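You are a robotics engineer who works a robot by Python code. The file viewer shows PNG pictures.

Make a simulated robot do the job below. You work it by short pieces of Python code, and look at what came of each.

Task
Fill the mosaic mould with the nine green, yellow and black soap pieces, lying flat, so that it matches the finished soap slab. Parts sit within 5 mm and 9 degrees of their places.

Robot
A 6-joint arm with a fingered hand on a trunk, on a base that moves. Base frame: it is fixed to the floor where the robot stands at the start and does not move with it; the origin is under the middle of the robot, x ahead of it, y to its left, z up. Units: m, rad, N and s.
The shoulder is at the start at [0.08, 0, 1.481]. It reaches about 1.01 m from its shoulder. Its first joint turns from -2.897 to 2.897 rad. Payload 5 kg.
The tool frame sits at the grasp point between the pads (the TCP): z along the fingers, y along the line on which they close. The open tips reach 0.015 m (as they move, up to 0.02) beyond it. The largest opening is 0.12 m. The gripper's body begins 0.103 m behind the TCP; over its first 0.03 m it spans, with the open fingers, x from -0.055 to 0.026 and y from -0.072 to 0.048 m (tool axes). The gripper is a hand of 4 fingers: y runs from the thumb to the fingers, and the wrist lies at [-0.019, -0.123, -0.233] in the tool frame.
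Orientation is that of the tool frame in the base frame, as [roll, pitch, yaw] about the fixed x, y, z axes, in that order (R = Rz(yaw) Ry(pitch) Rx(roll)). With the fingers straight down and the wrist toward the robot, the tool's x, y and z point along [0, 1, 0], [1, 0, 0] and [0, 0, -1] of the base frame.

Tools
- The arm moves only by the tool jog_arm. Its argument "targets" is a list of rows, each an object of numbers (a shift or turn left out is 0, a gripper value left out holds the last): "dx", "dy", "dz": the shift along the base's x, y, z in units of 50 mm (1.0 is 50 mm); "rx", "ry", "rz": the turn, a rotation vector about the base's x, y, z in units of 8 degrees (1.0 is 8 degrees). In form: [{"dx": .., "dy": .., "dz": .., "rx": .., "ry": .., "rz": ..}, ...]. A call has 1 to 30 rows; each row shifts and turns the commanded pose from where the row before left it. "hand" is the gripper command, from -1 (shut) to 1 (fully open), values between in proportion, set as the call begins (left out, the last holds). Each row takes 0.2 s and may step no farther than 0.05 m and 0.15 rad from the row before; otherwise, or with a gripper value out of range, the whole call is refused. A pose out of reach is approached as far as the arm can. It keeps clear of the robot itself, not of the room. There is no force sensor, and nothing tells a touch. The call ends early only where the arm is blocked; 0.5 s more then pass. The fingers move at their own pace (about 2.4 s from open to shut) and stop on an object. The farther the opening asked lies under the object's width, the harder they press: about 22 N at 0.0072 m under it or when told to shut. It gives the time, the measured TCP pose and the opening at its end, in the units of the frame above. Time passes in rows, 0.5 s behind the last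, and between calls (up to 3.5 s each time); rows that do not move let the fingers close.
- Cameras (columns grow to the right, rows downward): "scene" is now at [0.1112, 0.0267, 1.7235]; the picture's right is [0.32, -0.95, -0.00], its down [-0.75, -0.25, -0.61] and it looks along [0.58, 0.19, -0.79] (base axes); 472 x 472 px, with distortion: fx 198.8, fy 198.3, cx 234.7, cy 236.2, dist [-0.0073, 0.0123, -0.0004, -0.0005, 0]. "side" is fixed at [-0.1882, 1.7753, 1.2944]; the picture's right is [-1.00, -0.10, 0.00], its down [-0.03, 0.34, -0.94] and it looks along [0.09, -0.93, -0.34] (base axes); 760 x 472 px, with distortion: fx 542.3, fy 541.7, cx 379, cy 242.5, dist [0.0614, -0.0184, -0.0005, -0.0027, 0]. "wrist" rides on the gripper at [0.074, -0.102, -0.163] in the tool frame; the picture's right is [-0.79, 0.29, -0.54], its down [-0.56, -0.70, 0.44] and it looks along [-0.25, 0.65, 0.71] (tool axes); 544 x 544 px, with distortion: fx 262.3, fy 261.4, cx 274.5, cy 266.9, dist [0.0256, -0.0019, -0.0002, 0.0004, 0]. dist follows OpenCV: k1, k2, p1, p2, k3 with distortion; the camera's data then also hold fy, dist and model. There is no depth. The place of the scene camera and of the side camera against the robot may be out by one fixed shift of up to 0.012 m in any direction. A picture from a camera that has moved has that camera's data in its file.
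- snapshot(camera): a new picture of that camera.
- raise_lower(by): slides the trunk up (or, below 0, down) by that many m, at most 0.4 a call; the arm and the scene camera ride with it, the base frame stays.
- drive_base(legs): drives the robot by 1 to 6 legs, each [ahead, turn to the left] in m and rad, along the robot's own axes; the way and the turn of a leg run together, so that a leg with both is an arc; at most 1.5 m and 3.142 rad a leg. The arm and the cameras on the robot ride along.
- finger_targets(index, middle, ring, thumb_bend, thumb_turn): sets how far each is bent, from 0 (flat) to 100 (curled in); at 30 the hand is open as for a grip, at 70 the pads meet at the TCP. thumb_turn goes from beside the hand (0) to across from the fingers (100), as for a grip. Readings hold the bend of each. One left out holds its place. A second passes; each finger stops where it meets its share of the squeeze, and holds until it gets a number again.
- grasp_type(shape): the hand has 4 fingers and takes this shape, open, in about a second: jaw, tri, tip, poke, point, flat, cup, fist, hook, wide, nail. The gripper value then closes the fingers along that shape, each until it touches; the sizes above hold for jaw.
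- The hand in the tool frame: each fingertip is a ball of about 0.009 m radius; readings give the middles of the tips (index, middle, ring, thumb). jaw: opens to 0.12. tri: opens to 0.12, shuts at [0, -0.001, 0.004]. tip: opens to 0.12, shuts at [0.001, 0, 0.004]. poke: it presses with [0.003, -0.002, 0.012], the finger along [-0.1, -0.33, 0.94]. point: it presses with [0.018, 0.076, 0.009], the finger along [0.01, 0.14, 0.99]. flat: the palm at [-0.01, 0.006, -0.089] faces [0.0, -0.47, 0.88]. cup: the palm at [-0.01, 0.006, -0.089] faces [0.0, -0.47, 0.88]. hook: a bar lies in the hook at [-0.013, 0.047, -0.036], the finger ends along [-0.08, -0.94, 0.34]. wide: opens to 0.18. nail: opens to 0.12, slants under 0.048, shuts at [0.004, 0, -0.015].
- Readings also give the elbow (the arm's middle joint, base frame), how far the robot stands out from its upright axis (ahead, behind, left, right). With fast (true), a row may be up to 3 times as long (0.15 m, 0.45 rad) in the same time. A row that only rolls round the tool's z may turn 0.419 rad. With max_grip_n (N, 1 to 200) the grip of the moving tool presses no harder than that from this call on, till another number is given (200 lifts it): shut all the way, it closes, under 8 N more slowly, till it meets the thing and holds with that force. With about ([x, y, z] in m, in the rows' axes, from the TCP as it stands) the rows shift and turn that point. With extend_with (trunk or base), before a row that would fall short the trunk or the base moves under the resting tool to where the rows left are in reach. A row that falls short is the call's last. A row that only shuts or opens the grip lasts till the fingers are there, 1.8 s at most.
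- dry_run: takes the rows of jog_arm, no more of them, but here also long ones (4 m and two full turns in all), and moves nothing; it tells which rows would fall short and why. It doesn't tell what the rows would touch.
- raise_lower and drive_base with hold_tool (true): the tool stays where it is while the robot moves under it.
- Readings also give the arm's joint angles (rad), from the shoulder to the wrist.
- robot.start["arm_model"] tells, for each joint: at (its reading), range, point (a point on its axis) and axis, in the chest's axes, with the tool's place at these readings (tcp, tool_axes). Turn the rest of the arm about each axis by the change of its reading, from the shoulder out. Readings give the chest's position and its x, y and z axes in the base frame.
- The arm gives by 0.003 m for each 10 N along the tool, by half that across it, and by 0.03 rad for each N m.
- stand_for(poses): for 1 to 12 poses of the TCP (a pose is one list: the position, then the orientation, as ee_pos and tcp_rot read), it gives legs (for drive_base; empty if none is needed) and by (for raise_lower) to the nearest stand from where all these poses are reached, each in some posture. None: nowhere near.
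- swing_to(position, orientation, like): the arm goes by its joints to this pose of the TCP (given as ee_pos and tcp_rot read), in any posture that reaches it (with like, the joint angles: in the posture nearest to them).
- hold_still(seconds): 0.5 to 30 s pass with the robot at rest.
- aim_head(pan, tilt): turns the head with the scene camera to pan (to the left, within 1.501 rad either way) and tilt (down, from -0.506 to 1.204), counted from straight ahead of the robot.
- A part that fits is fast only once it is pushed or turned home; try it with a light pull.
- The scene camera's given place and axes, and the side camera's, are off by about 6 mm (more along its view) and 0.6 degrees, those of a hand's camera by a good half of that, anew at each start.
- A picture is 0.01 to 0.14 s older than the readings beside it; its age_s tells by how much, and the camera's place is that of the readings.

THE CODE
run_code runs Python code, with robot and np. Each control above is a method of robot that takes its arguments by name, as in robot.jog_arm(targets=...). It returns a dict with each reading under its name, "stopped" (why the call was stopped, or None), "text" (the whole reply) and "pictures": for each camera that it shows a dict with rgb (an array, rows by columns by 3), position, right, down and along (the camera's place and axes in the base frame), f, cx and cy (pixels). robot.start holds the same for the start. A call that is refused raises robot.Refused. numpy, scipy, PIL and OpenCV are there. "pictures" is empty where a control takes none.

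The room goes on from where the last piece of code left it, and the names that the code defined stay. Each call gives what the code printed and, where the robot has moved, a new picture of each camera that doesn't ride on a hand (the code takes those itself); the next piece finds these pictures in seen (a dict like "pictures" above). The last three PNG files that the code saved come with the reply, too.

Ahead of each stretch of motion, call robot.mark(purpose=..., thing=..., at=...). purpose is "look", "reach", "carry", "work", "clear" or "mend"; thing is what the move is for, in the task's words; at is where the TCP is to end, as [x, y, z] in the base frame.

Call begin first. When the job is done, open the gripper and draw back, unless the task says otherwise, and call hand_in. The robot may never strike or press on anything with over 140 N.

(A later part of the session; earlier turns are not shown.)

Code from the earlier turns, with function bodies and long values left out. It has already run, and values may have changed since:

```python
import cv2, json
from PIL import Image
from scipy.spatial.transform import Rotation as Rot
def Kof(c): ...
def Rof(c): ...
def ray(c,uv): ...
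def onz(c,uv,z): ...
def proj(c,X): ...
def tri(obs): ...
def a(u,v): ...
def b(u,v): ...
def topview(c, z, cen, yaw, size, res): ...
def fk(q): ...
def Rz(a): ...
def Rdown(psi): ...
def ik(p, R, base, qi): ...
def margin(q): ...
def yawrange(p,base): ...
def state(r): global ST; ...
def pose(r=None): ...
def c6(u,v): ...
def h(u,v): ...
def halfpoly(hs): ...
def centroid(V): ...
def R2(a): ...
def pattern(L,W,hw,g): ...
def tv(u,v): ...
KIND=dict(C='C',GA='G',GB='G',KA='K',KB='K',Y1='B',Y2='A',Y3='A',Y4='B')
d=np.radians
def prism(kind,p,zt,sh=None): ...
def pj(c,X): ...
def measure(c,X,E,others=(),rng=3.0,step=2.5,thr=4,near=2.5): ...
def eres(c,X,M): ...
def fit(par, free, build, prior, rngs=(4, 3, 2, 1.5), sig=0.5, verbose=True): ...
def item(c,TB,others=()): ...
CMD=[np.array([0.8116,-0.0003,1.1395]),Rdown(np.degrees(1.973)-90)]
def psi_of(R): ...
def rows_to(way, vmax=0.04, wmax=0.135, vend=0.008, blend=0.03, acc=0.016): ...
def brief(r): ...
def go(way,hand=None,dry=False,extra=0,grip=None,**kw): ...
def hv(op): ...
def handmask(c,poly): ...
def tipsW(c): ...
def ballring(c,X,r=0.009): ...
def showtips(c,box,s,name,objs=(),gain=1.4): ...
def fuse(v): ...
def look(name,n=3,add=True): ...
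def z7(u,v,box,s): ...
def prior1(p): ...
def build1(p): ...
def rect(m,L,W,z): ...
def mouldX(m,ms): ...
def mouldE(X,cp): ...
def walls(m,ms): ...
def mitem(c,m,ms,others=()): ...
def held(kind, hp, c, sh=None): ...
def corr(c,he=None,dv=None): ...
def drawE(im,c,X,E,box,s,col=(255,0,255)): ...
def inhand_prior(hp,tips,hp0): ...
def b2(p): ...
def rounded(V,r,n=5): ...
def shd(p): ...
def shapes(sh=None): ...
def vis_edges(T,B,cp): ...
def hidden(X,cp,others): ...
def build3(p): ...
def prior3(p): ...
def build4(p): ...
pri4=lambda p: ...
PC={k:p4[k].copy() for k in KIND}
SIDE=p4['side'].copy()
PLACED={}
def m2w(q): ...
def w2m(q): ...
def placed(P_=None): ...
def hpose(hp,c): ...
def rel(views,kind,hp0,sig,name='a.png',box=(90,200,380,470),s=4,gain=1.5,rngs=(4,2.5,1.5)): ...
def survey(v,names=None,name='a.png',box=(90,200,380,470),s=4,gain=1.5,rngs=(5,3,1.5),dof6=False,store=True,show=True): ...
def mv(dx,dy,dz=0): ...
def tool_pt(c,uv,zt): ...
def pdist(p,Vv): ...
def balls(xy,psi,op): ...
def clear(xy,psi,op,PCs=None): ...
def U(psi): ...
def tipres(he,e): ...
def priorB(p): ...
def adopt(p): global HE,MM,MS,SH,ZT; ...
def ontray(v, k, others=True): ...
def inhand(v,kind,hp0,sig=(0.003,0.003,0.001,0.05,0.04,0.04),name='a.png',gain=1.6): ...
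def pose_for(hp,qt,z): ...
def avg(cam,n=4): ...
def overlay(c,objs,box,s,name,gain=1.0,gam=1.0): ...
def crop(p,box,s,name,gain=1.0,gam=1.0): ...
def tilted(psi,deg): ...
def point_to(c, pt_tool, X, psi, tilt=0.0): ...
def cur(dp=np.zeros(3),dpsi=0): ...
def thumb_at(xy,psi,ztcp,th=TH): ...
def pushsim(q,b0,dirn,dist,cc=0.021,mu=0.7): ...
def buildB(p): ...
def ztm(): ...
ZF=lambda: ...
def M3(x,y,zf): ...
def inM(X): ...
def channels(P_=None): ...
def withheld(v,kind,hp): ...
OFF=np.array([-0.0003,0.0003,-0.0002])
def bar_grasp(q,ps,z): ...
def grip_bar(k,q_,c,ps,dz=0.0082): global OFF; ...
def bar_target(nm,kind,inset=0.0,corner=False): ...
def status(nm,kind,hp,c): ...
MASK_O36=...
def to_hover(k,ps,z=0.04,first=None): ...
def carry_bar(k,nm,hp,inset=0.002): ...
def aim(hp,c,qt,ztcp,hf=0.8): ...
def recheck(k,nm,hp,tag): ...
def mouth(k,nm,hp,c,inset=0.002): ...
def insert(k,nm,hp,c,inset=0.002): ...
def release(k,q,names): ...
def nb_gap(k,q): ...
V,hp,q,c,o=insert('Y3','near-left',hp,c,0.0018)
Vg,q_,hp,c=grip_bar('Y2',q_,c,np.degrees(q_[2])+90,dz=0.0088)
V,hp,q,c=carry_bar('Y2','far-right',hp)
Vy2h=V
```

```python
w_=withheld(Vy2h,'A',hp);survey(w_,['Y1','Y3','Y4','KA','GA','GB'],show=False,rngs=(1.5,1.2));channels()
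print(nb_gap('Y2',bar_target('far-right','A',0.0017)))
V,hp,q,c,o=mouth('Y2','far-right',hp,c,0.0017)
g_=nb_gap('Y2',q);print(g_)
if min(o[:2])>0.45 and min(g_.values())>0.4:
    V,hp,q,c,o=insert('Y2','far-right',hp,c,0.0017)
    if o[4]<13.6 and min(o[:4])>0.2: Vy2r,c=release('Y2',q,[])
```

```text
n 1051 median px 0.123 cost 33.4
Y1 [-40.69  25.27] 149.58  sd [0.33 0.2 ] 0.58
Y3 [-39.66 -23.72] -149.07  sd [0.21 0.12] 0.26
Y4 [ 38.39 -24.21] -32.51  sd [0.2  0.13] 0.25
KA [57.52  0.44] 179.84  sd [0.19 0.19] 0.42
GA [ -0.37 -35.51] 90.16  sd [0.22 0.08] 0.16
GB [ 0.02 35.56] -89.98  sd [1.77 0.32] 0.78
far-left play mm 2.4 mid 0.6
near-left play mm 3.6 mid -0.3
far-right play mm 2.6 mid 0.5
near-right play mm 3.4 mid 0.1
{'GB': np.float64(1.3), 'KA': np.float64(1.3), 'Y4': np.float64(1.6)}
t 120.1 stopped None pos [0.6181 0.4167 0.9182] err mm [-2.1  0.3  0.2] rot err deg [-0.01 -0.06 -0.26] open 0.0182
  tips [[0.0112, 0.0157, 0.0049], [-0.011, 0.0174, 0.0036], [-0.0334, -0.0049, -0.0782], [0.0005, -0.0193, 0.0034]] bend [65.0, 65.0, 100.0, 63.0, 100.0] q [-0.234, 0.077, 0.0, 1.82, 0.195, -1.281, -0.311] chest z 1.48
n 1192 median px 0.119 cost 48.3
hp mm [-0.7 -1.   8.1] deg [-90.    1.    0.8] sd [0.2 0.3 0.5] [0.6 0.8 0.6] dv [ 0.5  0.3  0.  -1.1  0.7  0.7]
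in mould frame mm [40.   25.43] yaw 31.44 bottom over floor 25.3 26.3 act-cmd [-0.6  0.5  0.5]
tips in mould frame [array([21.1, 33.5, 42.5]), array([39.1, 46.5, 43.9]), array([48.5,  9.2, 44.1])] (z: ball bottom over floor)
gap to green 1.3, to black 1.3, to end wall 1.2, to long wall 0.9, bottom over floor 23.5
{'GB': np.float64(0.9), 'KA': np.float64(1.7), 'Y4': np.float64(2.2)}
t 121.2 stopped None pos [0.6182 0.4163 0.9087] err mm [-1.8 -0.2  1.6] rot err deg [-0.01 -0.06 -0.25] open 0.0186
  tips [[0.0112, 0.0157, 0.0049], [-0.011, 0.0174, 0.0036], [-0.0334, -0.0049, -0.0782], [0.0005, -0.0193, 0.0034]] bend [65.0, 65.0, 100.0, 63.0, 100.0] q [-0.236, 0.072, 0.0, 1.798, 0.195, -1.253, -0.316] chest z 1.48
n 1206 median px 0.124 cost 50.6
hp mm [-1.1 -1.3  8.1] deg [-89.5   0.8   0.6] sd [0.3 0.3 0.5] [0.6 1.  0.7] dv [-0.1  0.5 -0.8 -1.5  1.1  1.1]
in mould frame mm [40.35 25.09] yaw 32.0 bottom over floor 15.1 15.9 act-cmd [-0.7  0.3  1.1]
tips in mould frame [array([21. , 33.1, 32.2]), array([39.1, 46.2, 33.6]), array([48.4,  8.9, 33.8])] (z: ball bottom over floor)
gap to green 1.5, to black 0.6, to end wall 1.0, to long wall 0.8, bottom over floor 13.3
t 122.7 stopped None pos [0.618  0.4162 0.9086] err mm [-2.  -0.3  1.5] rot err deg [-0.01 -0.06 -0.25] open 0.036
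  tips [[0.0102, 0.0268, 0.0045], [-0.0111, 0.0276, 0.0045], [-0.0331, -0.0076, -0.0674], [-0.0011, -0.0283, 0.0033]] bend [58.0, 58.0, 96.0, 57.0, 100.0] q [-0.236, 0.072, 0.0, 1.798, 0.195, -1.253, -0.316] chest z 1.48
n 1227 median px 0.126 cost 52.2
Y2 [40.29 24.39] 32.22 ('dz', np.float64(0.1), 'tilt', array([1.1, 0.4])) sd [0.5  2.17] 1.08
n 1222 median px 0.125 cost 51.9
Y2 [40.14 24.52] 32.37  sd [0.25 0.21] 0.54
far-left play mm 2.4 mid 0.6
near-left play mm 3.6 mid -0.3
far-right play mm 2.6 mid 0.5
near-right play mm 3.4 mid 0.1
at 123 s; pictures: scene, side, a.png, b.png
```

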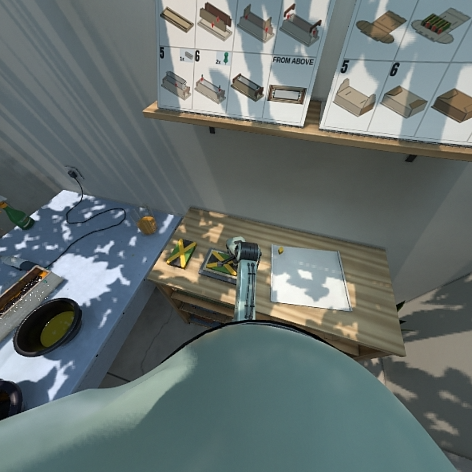

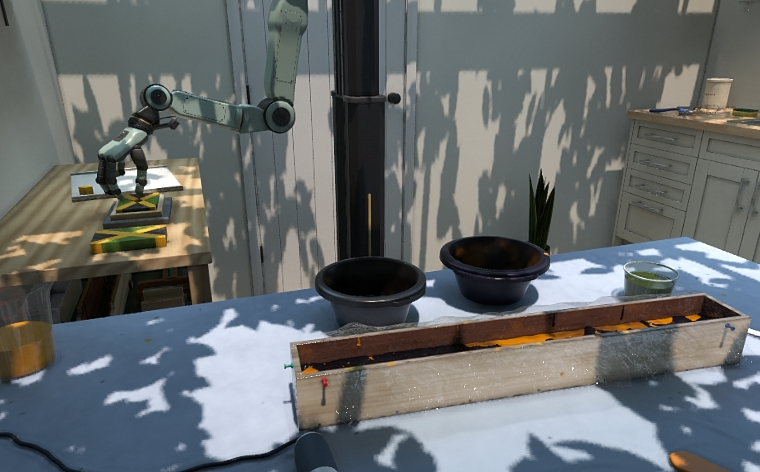

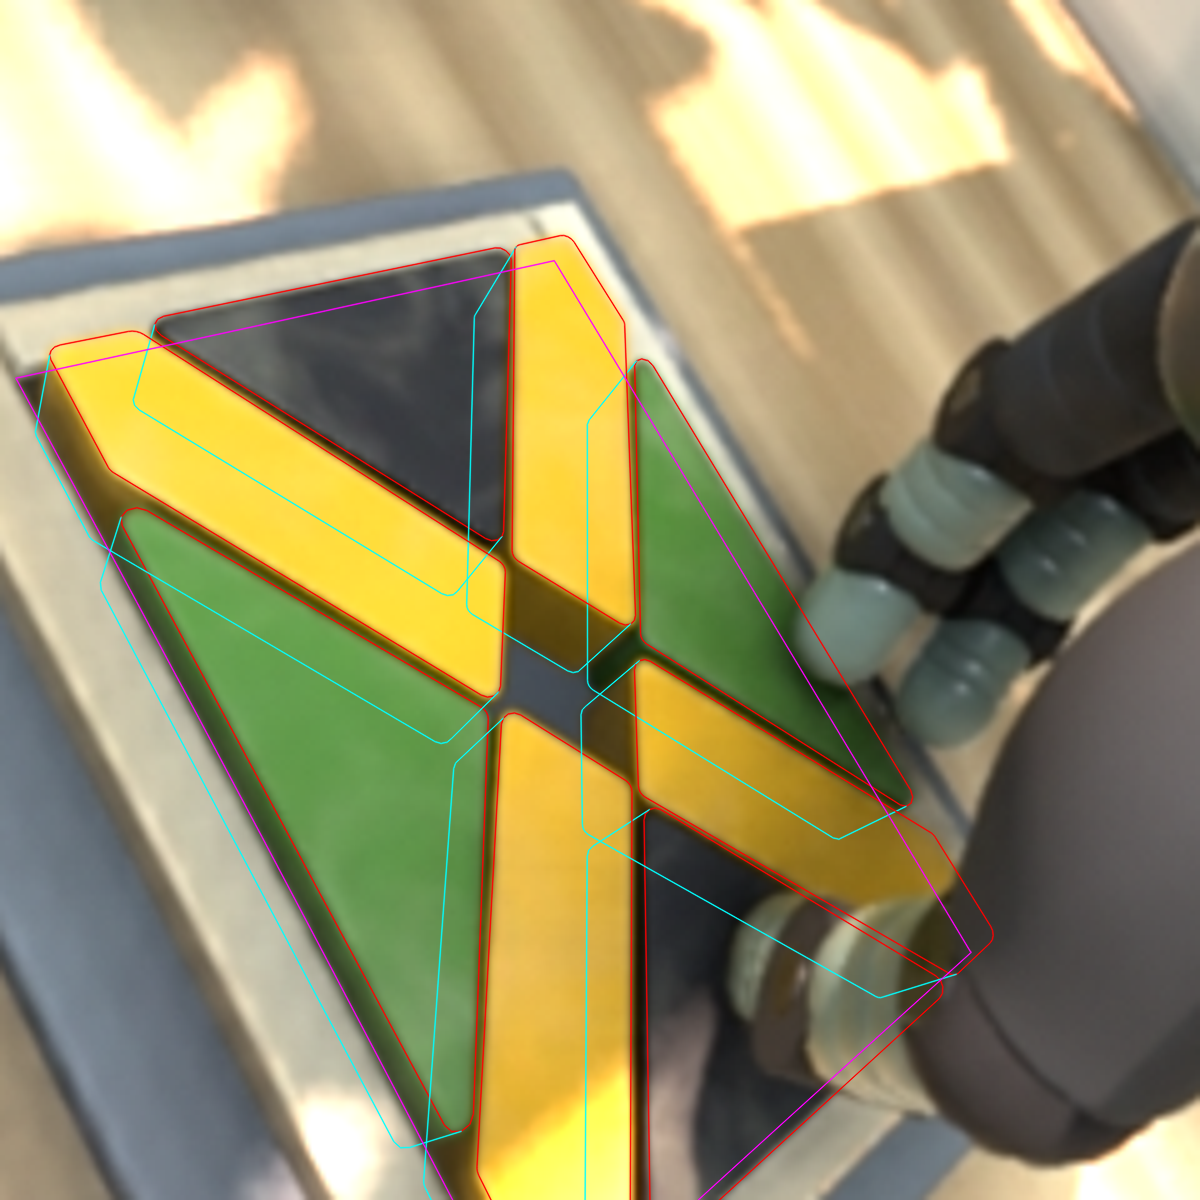

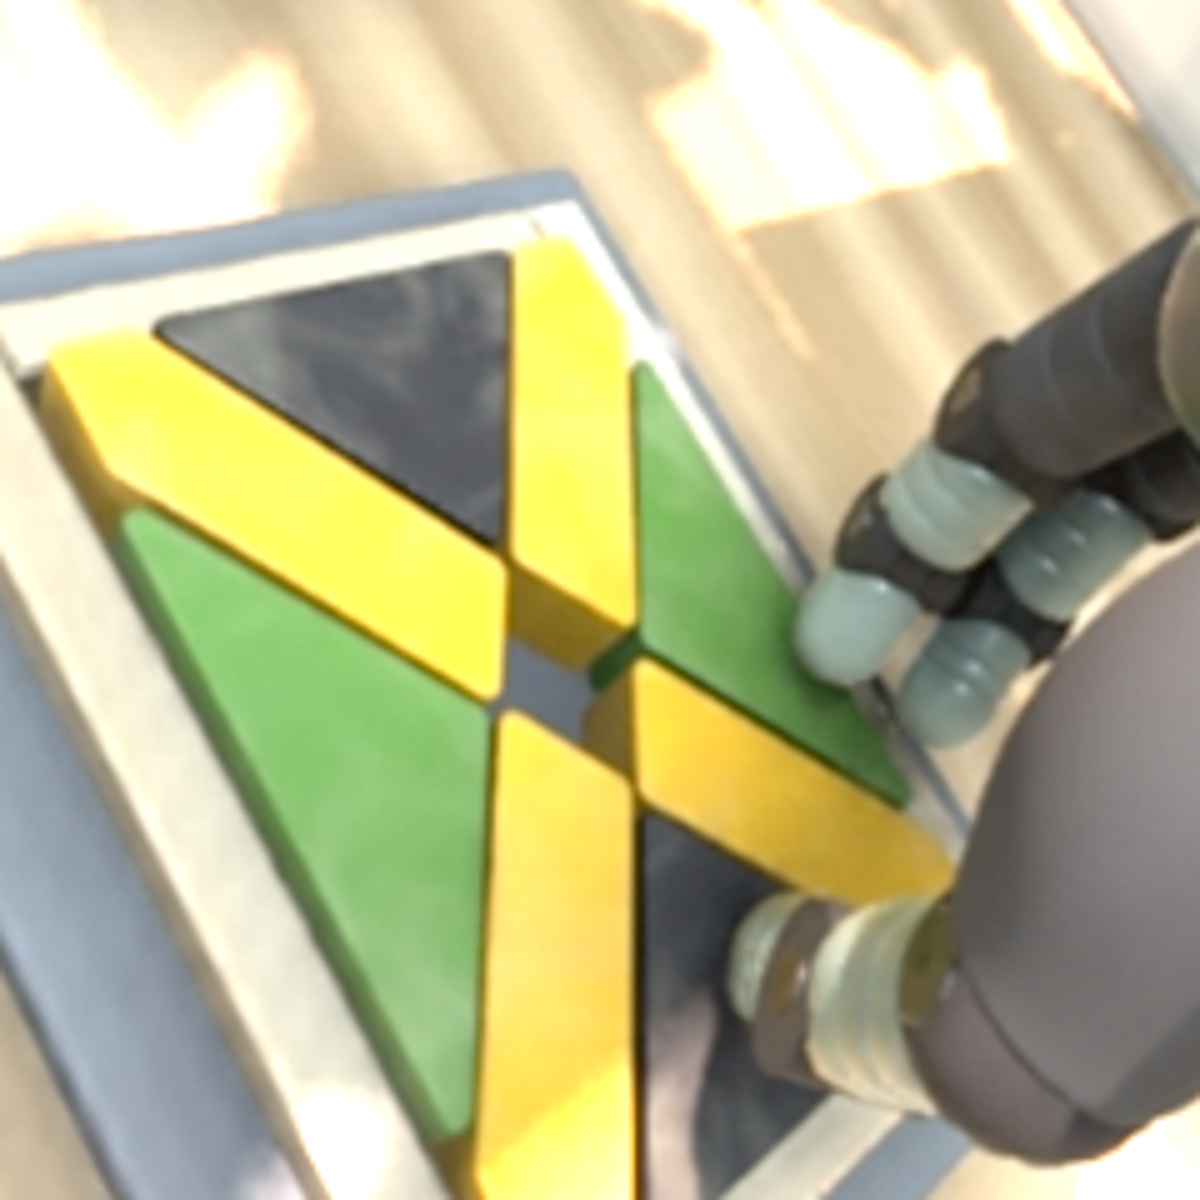

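```python
import inspect
V=look('y2 again',6,add=False);handmask(V,MASK_O36)
crop(V,(0,0,544,544),2,'a.png',1.8,0.8)
S=avg('scene',4);crop(S,(100,100,400,400),4,'b.png',1.2)
print(S['position'])
print(shapes()['C']['V0']*1000)
print({k:(v['V0']*1000).round(1) for k,v in shapes().items()})
```

```text
[0.2569 0.1018 1.7235]
[[-20.0007   0.    ]
 [  0.     -12.2212]
 [ 20.0007   0.    ]
 [ -0.      12.2212]]
{'A': array([[-39.5,  10.4],
       [-28.8, -10.4],
       [ 33.7, -10.4],
       [ 40. ,  -0.1],
       [ 22.6,  10.4]]), 'B': array([[ 22.6, -10.4],
       [ 40. ,   0.1],
       [ 33.7,  10.4],
       [-28.8,  10.4],
       [-39.5, -10.4]]), 'G': array([[-10.6, -52.2],
       [ 21.3,  -0. ],
       [-10.6,  52.2]]), 'K': array([[-17.5, -32.1],
       [ 35. ,   0. ],
       [-17.5,  32.1]]), 'C': array([[-20. ,   0. ],
       [  0. , -12.2],
       [ 20. ,   0. ],
       [ -0. ,  12.2]])}
at 123 s; pictures: a.png, b.png
```

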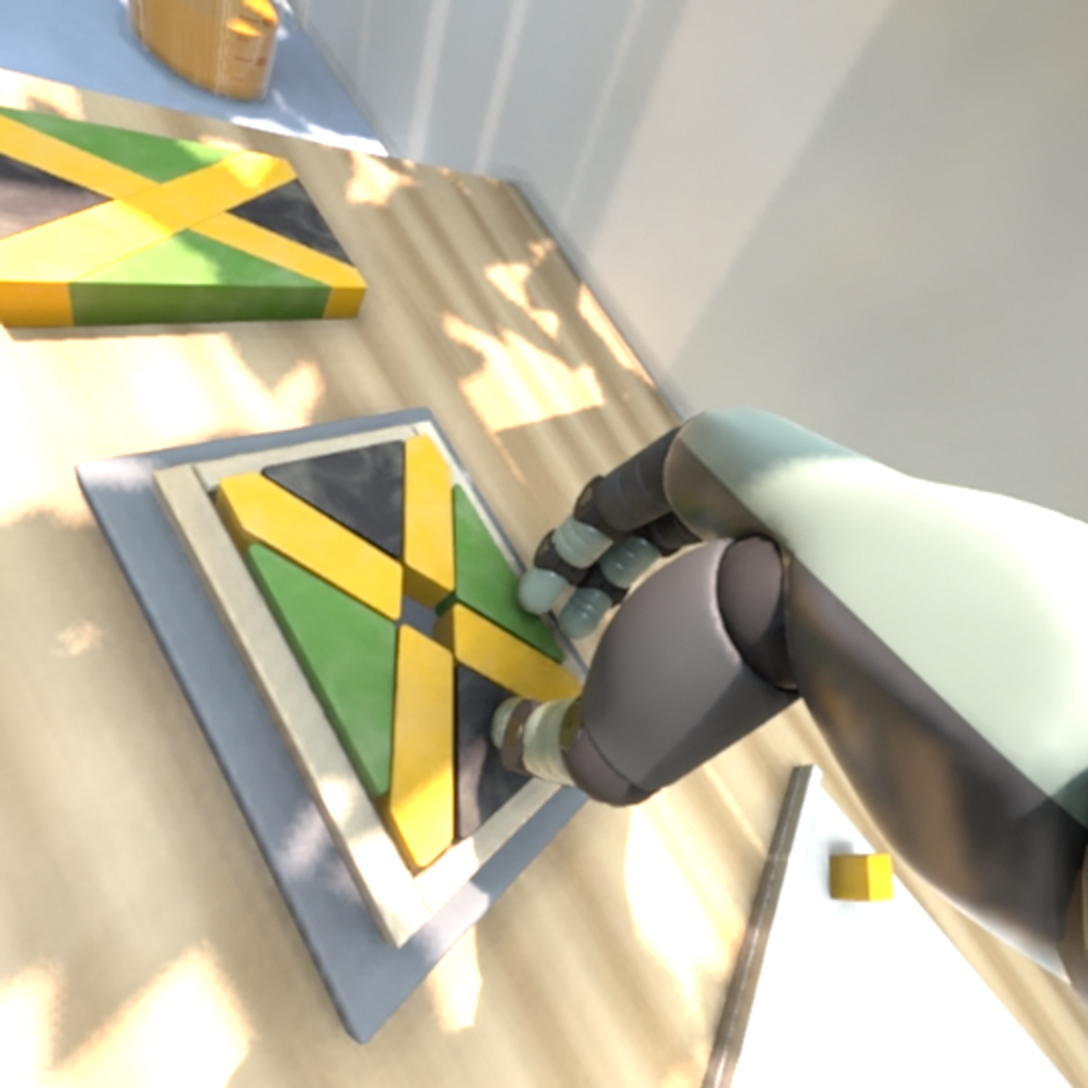

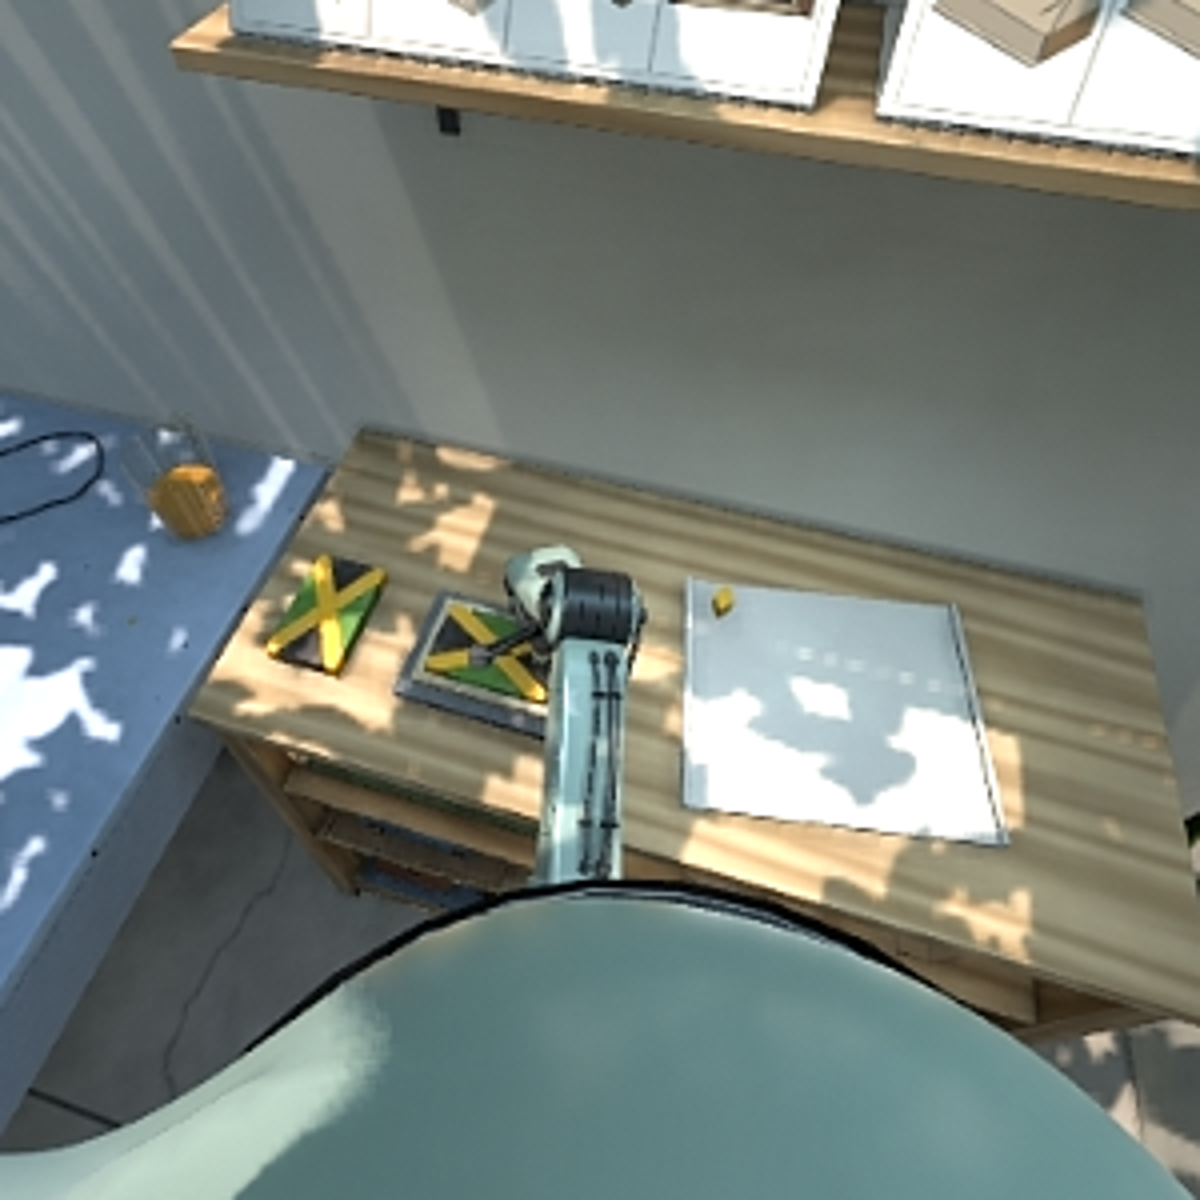

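```python
V=look('y2 again',10,add=False);handmask(V,MASK_O36)
c=survey(V,None,gain=1.8,rngs=(4,2.5,1.5),box=(170,260,260,350),s=11,store=False)
crop(c,(170,260,260,350),11,'b.png',2.2,0.8)
from scipy.optimize import minimize
def polyM(k,q): return shapes()[KIND[k]]['V']@R2(q[2]).T+q[:2]
def sep(A,B):
    best=-1
    for P,Q in((A,B),(B,A)):
        e=np.roll(P,-1,0)-P;n=np.c_[e[:,1],-e[:,0]];n/=np.linalg.norm(n,axis=1)[:,None]+1e-12
        if ((P-P.mean(0))*n).sum()<0:n=-n
        s_=((Q@n.T).min(0)-(P*n).sum(1)).max();best=max(best,s_)
    return best
def pocket(P_=None):
    P_=P_ or PLACED
    f=lambda x:-min(sep(polyM('C',np.r_[x[:2]*1e-3,d(x[2])]),polyM(k,q)) for k,q in P_.items() if k!='C')*1000
    r=min((minimize(f,np.array(x0,float),method='Nelder-Mead',options=dict(xatol=1e-3,fatol=1e-4,initial_simplex=np.array(x0)+np.r_[np.zeros((1,3)),np.eye(3)])) for x0 in([0,0,0],[1,1,1],[-1,0,-1])),key=lambda r:r.fun)
    q=np.r_[r.x[:2]*1e-3,d(r.x[2])]
    print('best',r.x.round(2),'clear',round(-r.fun,2),{k:round(sep(polyM('C',q),polyM(k,qq))*1000,2) for k,qq in P_.items() if k!='C'})
    return q
pocket()
print({k:round(sep(polyM('C',np.zeros(3)),polyM(k,qq))*1000,2) for k,qq in PLACED.items()})
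channels()
```

```text
n 1137 median px 0.102 cost 36.9
GB [ 1.53 35.49] -90.17  sd [0.47 0.18] 0.37
KB [-57.71   1.45] 0.1  sd [0.18 0.19] 0.38
GA [ -0.43 -35.48] 90.14  sd [0.21 0.07] 0.15
KA [57.45 -2.72] 180.4  sd [0.38 0.62] 1.35
Y4 [ 38.22 -24.28] -32.65  sd [0.2  0.12] 0.25
Y1 [-40.54  25.34] 149.61  sd [0.26 0.19] 0.44
Y3 [-39.75 -23.69] -149.08  sd [0.2  0.12] 0.25
Y2 [40.21 24.51] 32.49  sd [0.25 0.2 ] 0.52
best [-0.91  0.77 -0.49] clear 0.43 {'GB': np.float64(2.1), 'KB': np.float64(5.37), 'GA': np.float64(3.53), 'KA': np.float64(6.86), 'Y4': np.float64(0.53), 'Y1': np.float64(0.81), 'Y3': np.float64(0.43), 'Y2': np.float64(0.43)}
{'GB': np.float64(2.75), 'KB': np.float64(6.49), 'GA': np.float64(2.75), 'KA': np.float64(6.1), 'Y4': np.float64(-0.62), 'Y1': np.float64(2.06), 'Y3': np.float64(0.14), 'Y2': np.float64(0.61)}
far-left play mm 2.4 mid 0.6
near-left play mm 3.6 mid -0.3
far-right play mm 2.6 mid 0.5
near-right play mm 3.4 mid 0.1
at 123 s; pictures: a.png, b.png
```

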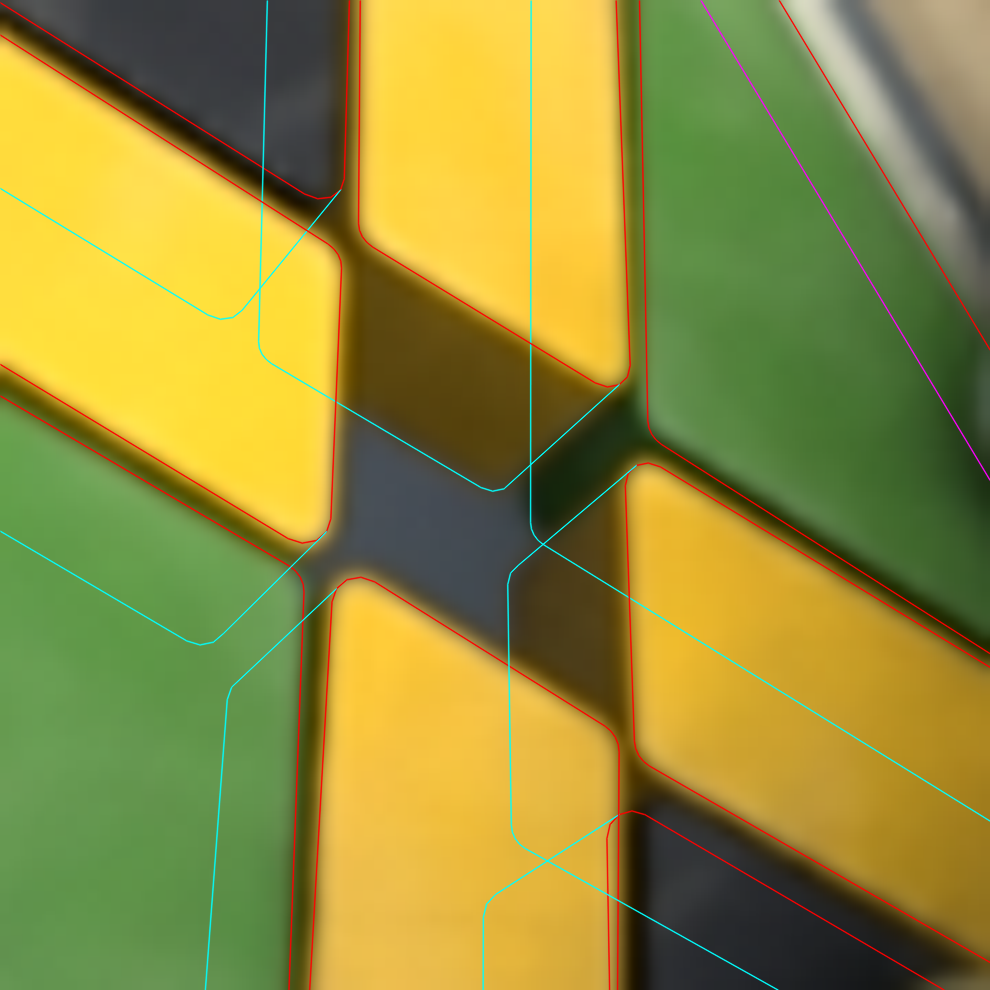

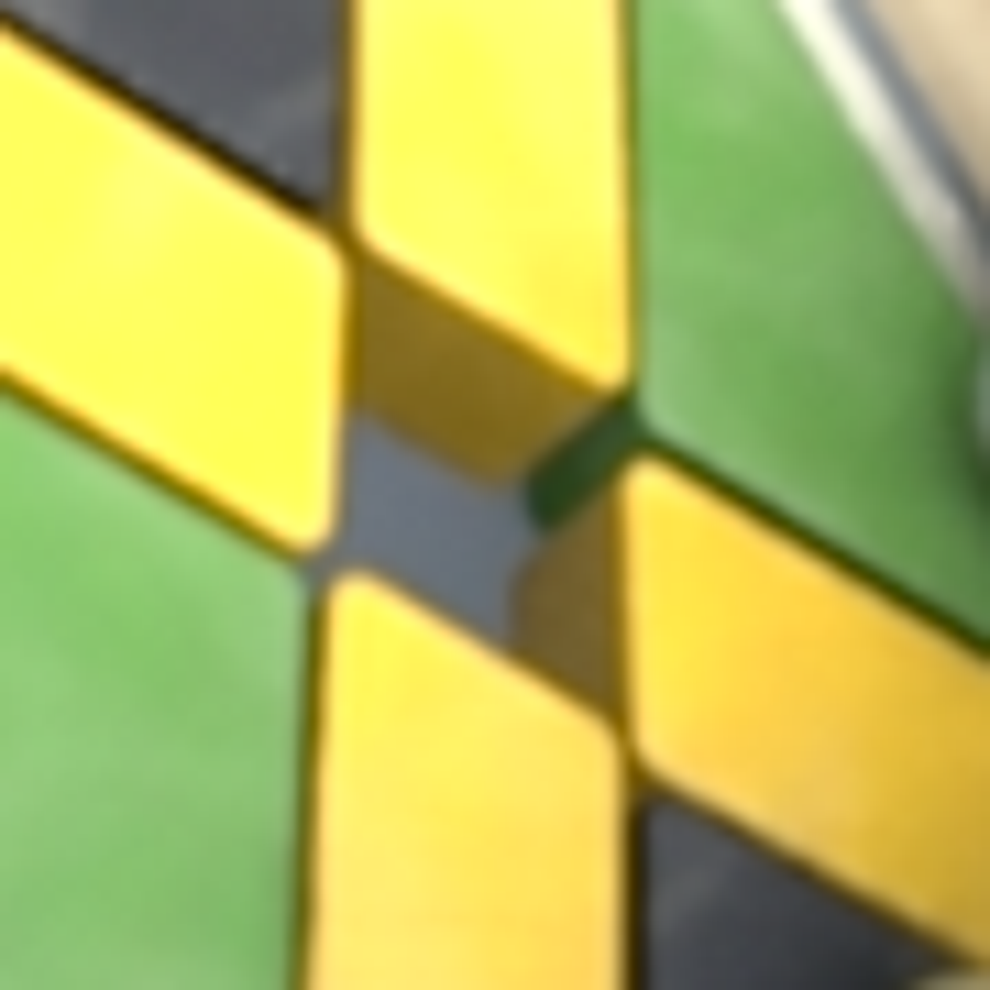

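```python
OFF=0.5*OFF+0.5*(c['tcp']-CMD[0]);print('OFF',OFF*1000)
ps=54.7
pk=M3(-0.9,0.8,0);pk[2]=ztm()
tgt=np.r_[pk[:2]-(Rdown(ps)@[0.003,-0.002,0])[:2],ztm()+0.040]
robot.mark(purpose='reach',thing='yellow soap pieces round the centre pocket',at=[*map(float,tgt[:2]),float(ztm()+0.008)])
p=CMD[0].copy()
r=go([(p+[0,0,0.020],ps),(tgt-OFF,ps)],blend=0.012,acc=0.008,vend=0.008)
r=state(robot.grasp_type(shape='poke'));brief(r)
V=look('poke hover',6,add=False)
c=corr(V)
showtips(c,(100,170,400,470),4,'a.png',list(placed().values()),1.8)
crop(c,(0,0,544,544),2,'b.png',1.8,0.8)
```

```text
OFF [-0.3558 -0.1493  0.8784]
t 124.2 stopped None pos [0.5832 0.4438 0.9265] err mm [-1.7  0.2  1. ] rot err deg [-0.08 -0.15 -0.26] open 0.0366
  tips [[0.0102, 0.0268, 0.0045], [-0.0111, 0.0276, 0.0045], [-0.0327, -0.0077, -0.0652], [-0.0011, -0.0283, 0.0033]] bend [58.0, 58.0, 95.0, 57.0, 100.0] q [-0.346, 0.056, 0.0, 1.871, 0.126, -1.292, -0.199] chest z 1.48
t 125.8 stopped None pos [0.5837 0.4435 0.9264] err mm [-1.2 -0.1  0.9] rot err deg [ 0.04 -0.1  -0.26] open 0.0
  tips [[0.0048, 0.0025, 0.0043], [-0.0124, -0.0042, -0.0532], [-0.0329, -0.0094, -0.0586], [0.0184, 0.0011, -0.0424]] bend [70.0, 92.0, 92.0, 100.0, 88.0] q [-0.342, 0.056, 0.0, 1.869, 0.127, -1.292, -0.202] chest z 1.48
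at 126 s; pictures: scene, side, a.png, b.png
```

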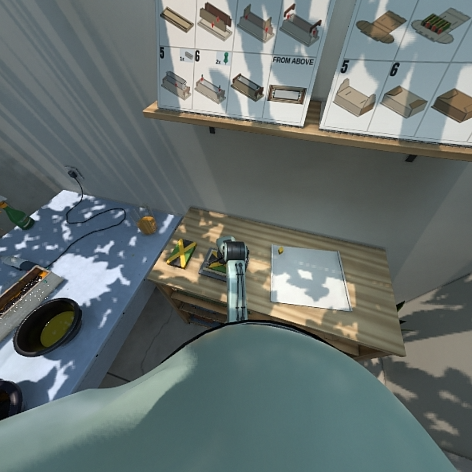

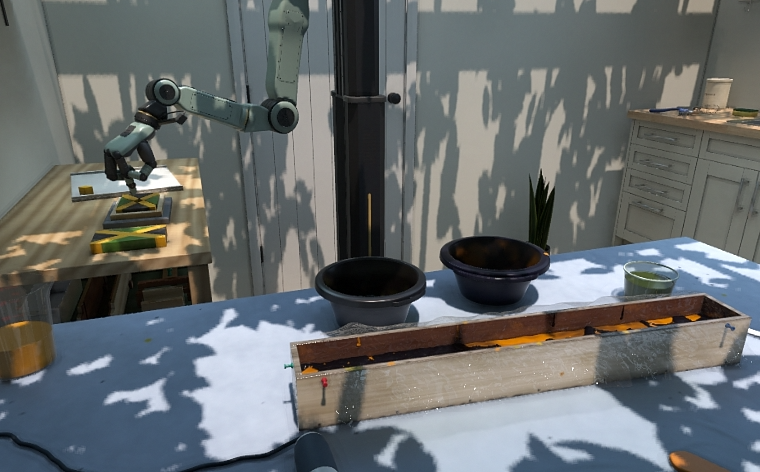

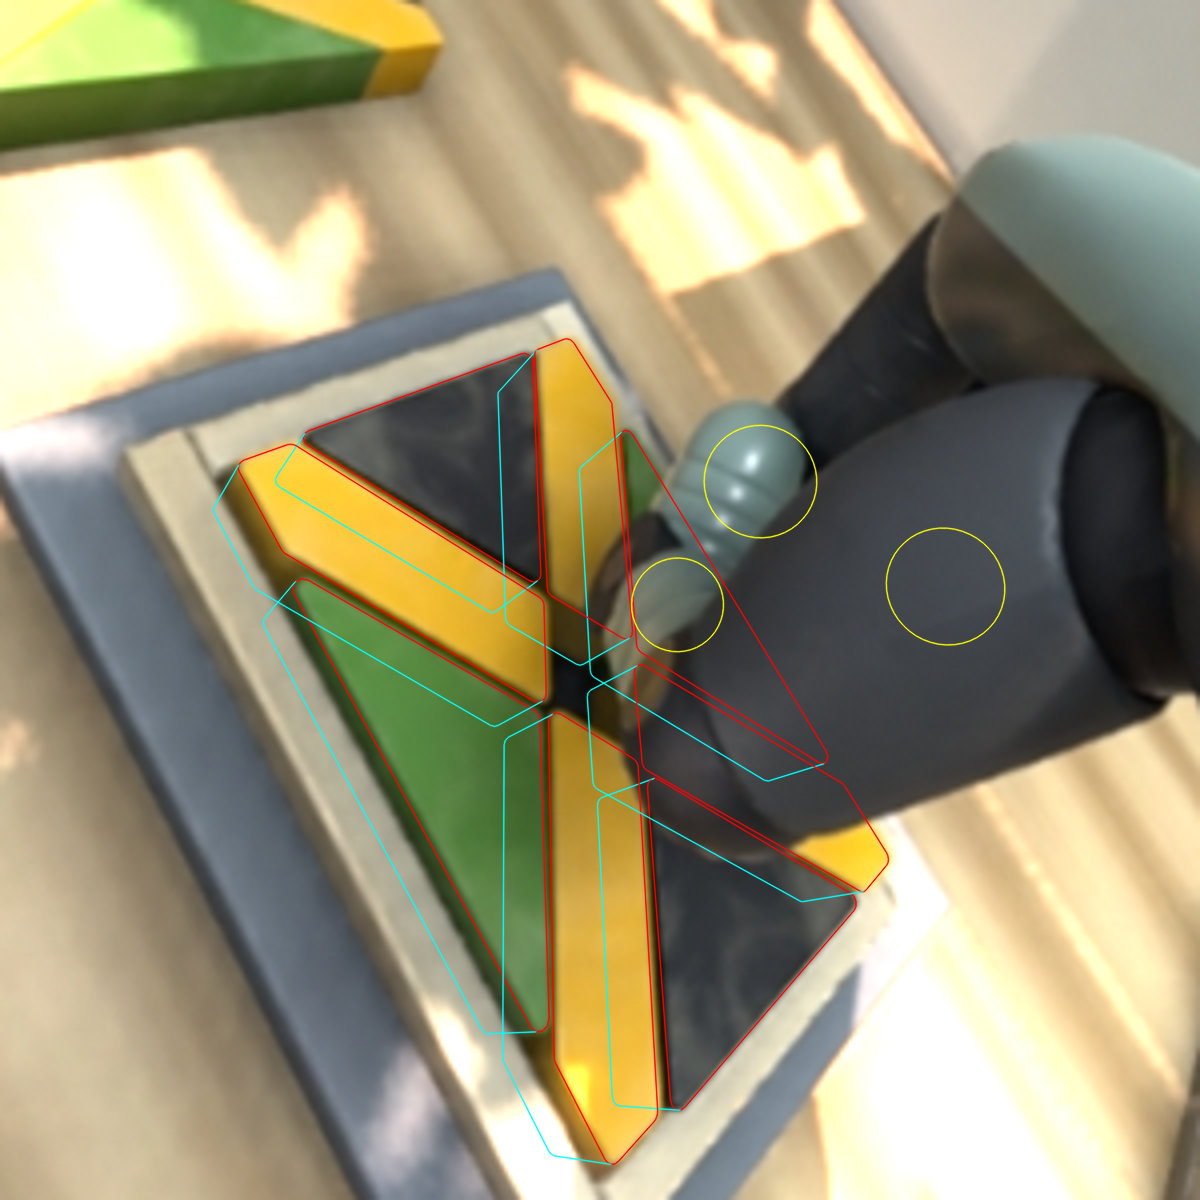

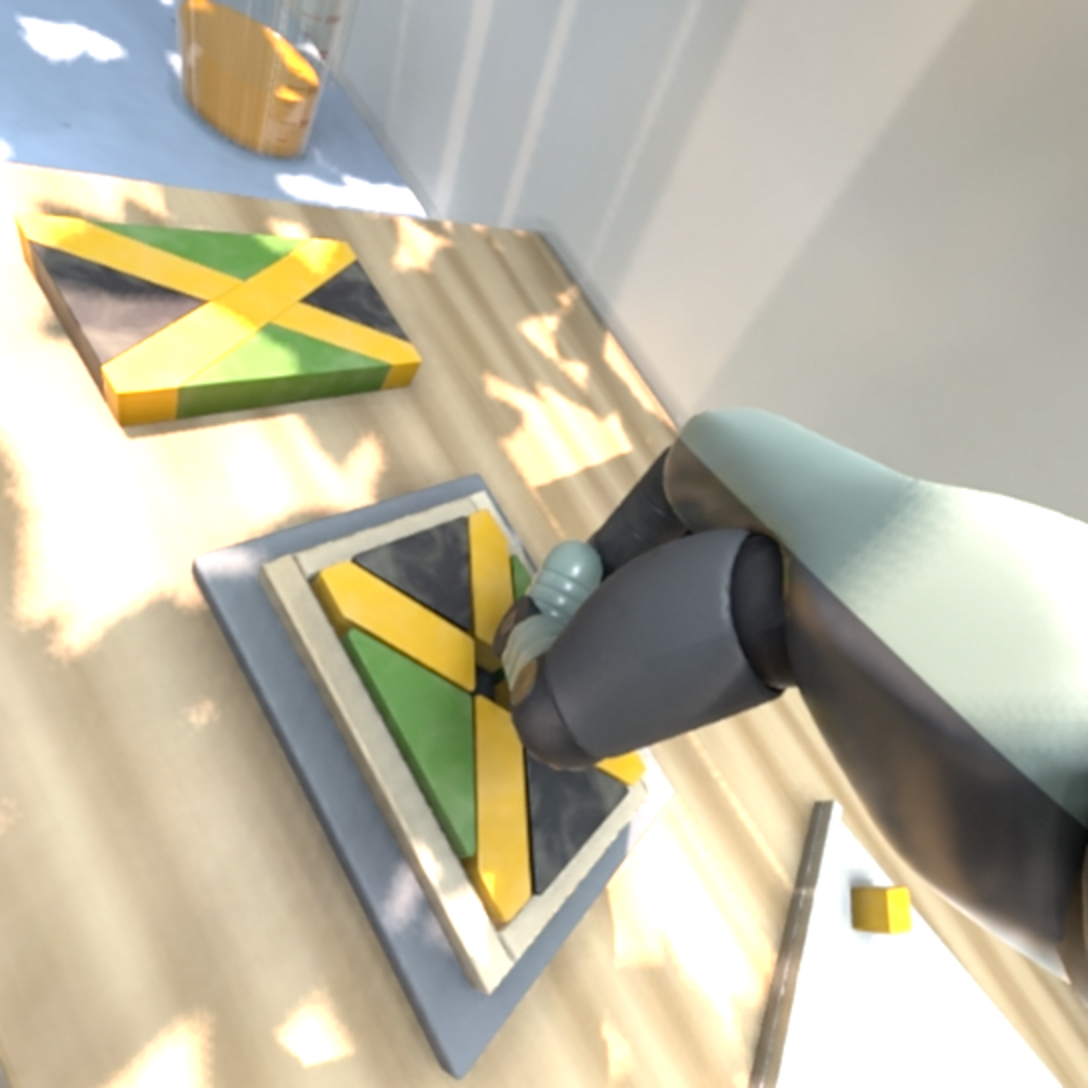

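```python
MASK_POKE=[(350,200),(330,220),(296,265),(275,267),(262,288),(244,310),(246,340),(252,368),(268,388),(300,388),(395,350),(430,450),(480,490),(544,510),(544,250),(400,200)]
handmask(V,MASK_POKE)
c=survey(V,['Y3','Y4','Y1'],gain=1.8,rngs=(4,2.5,1.5),box=(100,200,380,500),s=4,store=False)
print('dv',V['dv']*1000,'act-cmd',(c['tcp']-CMD[0])*1000)
TIP=np.array([0.0043,-0.0008,0.009])
print('tip in mould',inM(c['tcp']+c['Rt']@TIP))
Sd=avg('side',8);crop(Sd,(85,110,195,250),8,'b.png',1.8,0.7)
print(SIDE if not isinstance(SIDE,dict) else list(SIDE))
```

```text
n 987 median px 0.141 cost 46.6
Y3 [-39.64 -23.66] -149.0  sd [0.23 0.14] 0.3
Y4 [ 38.46 -24.18] -32.6  sd [0.23 0.15] 0.31
Y1 [-40.54  25.33] 149.62  sd [0.44 0.26] 0.66
dv [-0.4192 -0.0988 -0.6026 -2.9629  0.5321 -0.6889] act-cmd [-0.7191 -0.2295  0.3282]
tip in mould [-2.7  0.8 53. ]
[ 0.0019  0.0016 -0.0026  0.0056  0.0019 -0.0023]
at 126 s; pictures: a.png, b.png
```

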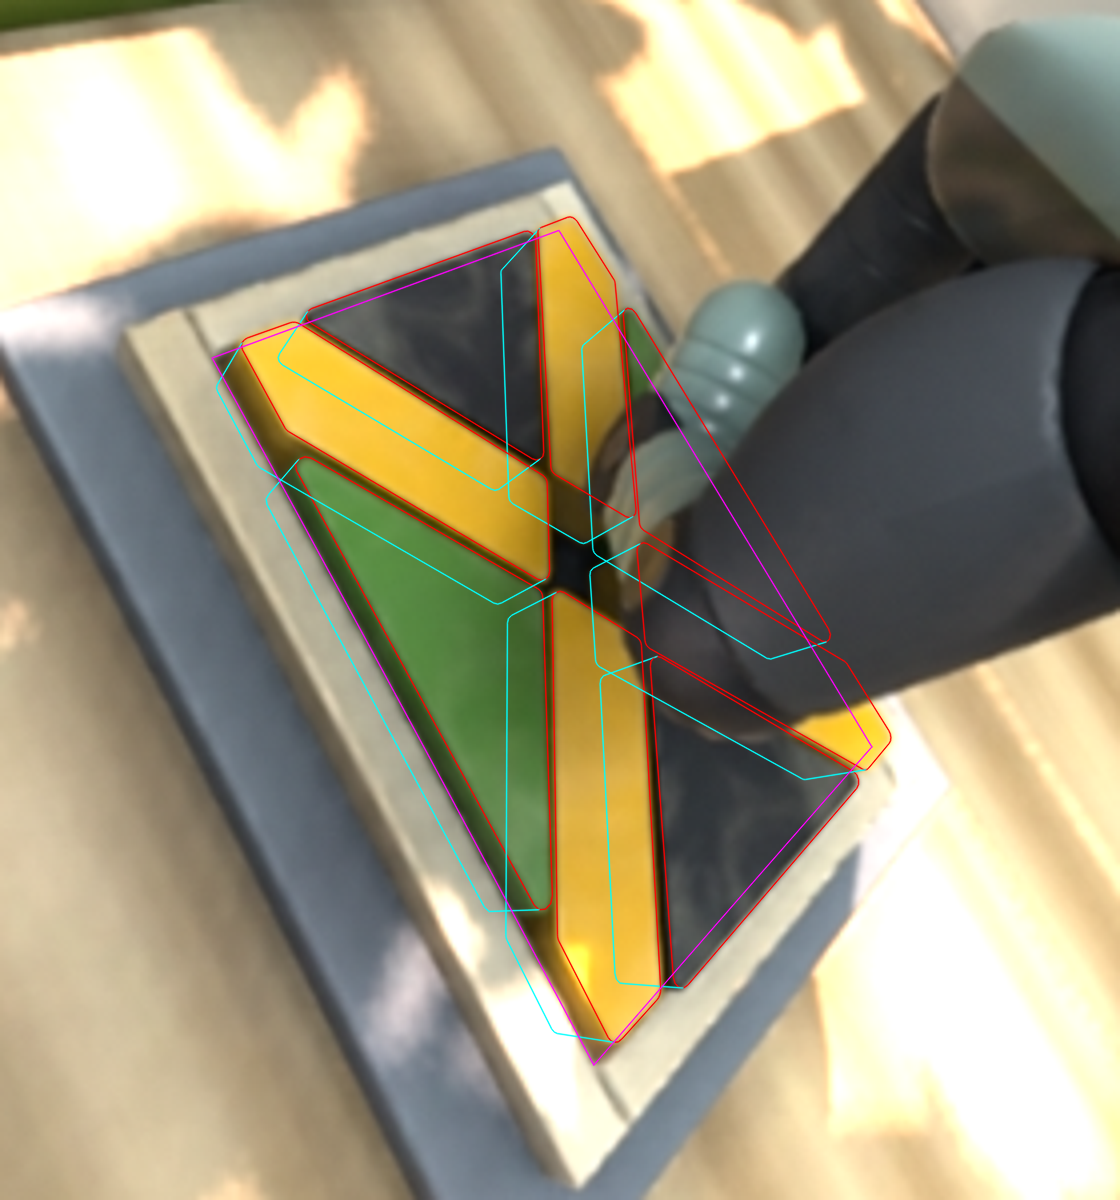

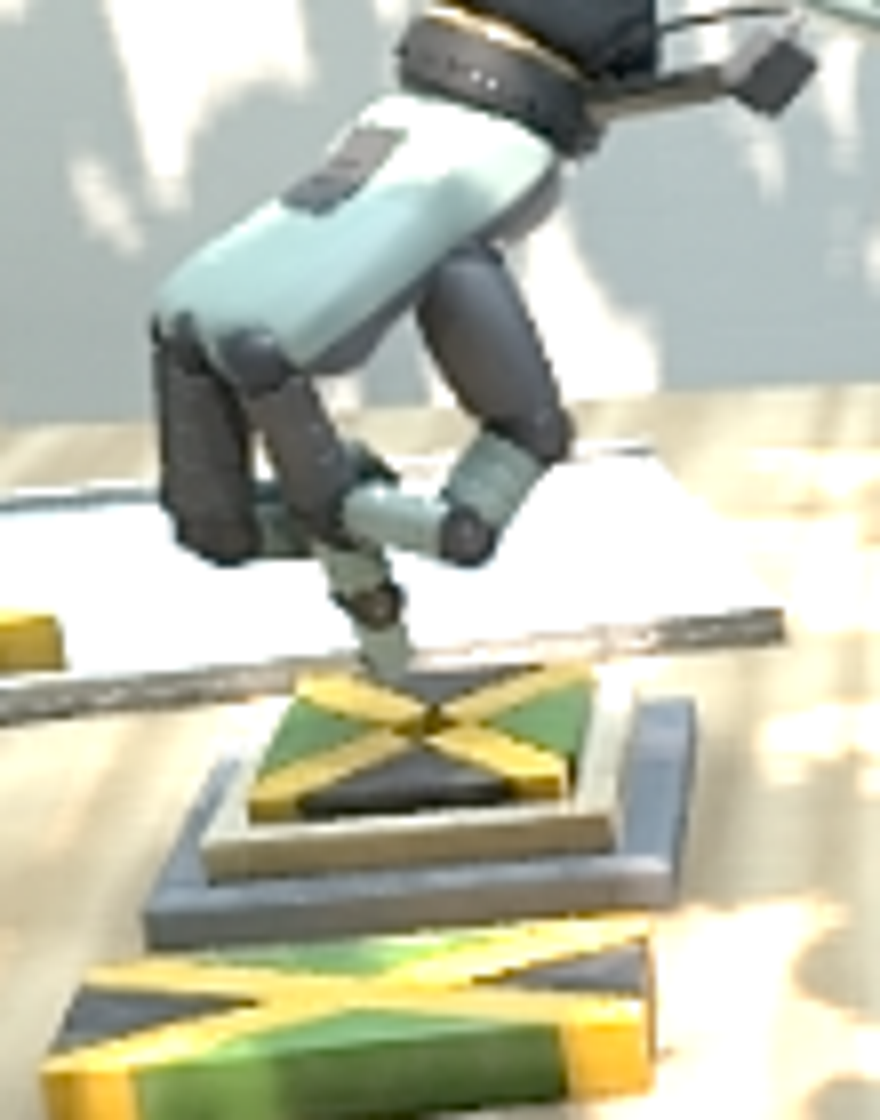

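```python
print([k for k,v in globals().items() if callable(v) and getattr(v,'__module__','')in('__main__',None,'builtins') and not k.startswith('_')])
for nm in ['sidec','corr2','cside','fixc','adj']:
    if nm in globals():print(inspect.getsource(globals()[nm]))
def camcorr(p,dv):
    o=dict(p);R=Rot.from_rotvec(dv[3:]).as_matrix()@Rof(p);o.update(position=np.array(p['position'])+dv[:3],right=R[:,0],down=R[:,1],along=R[:,2],_R=R);return o
cs=camcorr(Sd,SIDE)
box=np.array((105,160,165,225));s=16
im=overlay(cs,list(placed().values()),box,s,None,1.3,0.8)
for X,col in[(c['tcp']+c['Rt']@TIP,(255,0,255)),(c['tcp']+c['Rt']@c['tips'][0],(255,255,0)),(c['tcp']+c['Rt']@c['tips'][3],(255,255,0))]:
    uv=(pj(cs,ballring(cs,X))-box[:2]+.5)*s-.5
    cv2.polylines(im,[(uv*16).astype(np.int32)],True,col,1,cv2.LINE_AA,4)
Image.fromarray(im).save('a.png')
crop(cs,box,s,'b.png',1.3,0.8)
```

```text
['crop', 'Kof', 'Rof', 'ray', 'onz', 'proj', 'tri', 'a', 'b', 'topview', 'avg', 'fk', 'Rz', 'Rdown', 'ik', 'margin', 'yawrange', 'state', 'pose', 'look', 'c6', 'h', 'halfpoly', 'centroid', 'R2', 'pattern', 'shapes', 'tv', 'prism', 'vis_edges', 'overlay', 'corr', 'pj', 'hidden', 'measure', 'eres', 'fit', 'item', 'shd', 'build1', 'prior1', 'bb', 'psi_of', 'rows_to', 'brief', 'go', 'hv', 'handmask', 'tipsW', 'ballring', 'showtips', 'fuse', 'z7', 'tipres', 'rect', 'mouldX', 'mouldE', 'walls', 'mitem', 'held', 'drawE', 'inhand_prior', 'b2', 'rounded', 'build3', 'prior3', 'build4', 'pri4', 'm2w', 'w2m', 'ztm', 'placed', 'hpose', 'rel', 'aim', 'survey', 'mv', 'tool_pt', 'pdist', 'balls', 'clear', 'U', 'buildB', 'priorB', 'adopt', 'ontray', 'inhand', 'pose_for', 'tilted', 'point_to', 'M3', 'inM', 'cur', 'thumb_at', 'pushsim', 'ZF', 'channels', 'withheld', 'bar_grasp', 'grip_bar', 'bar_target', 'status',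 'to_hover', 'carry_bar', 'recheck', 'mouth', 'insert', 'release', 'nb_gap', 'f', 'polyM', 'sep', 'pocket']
at 126 s; pictures: a.png, b.png
```

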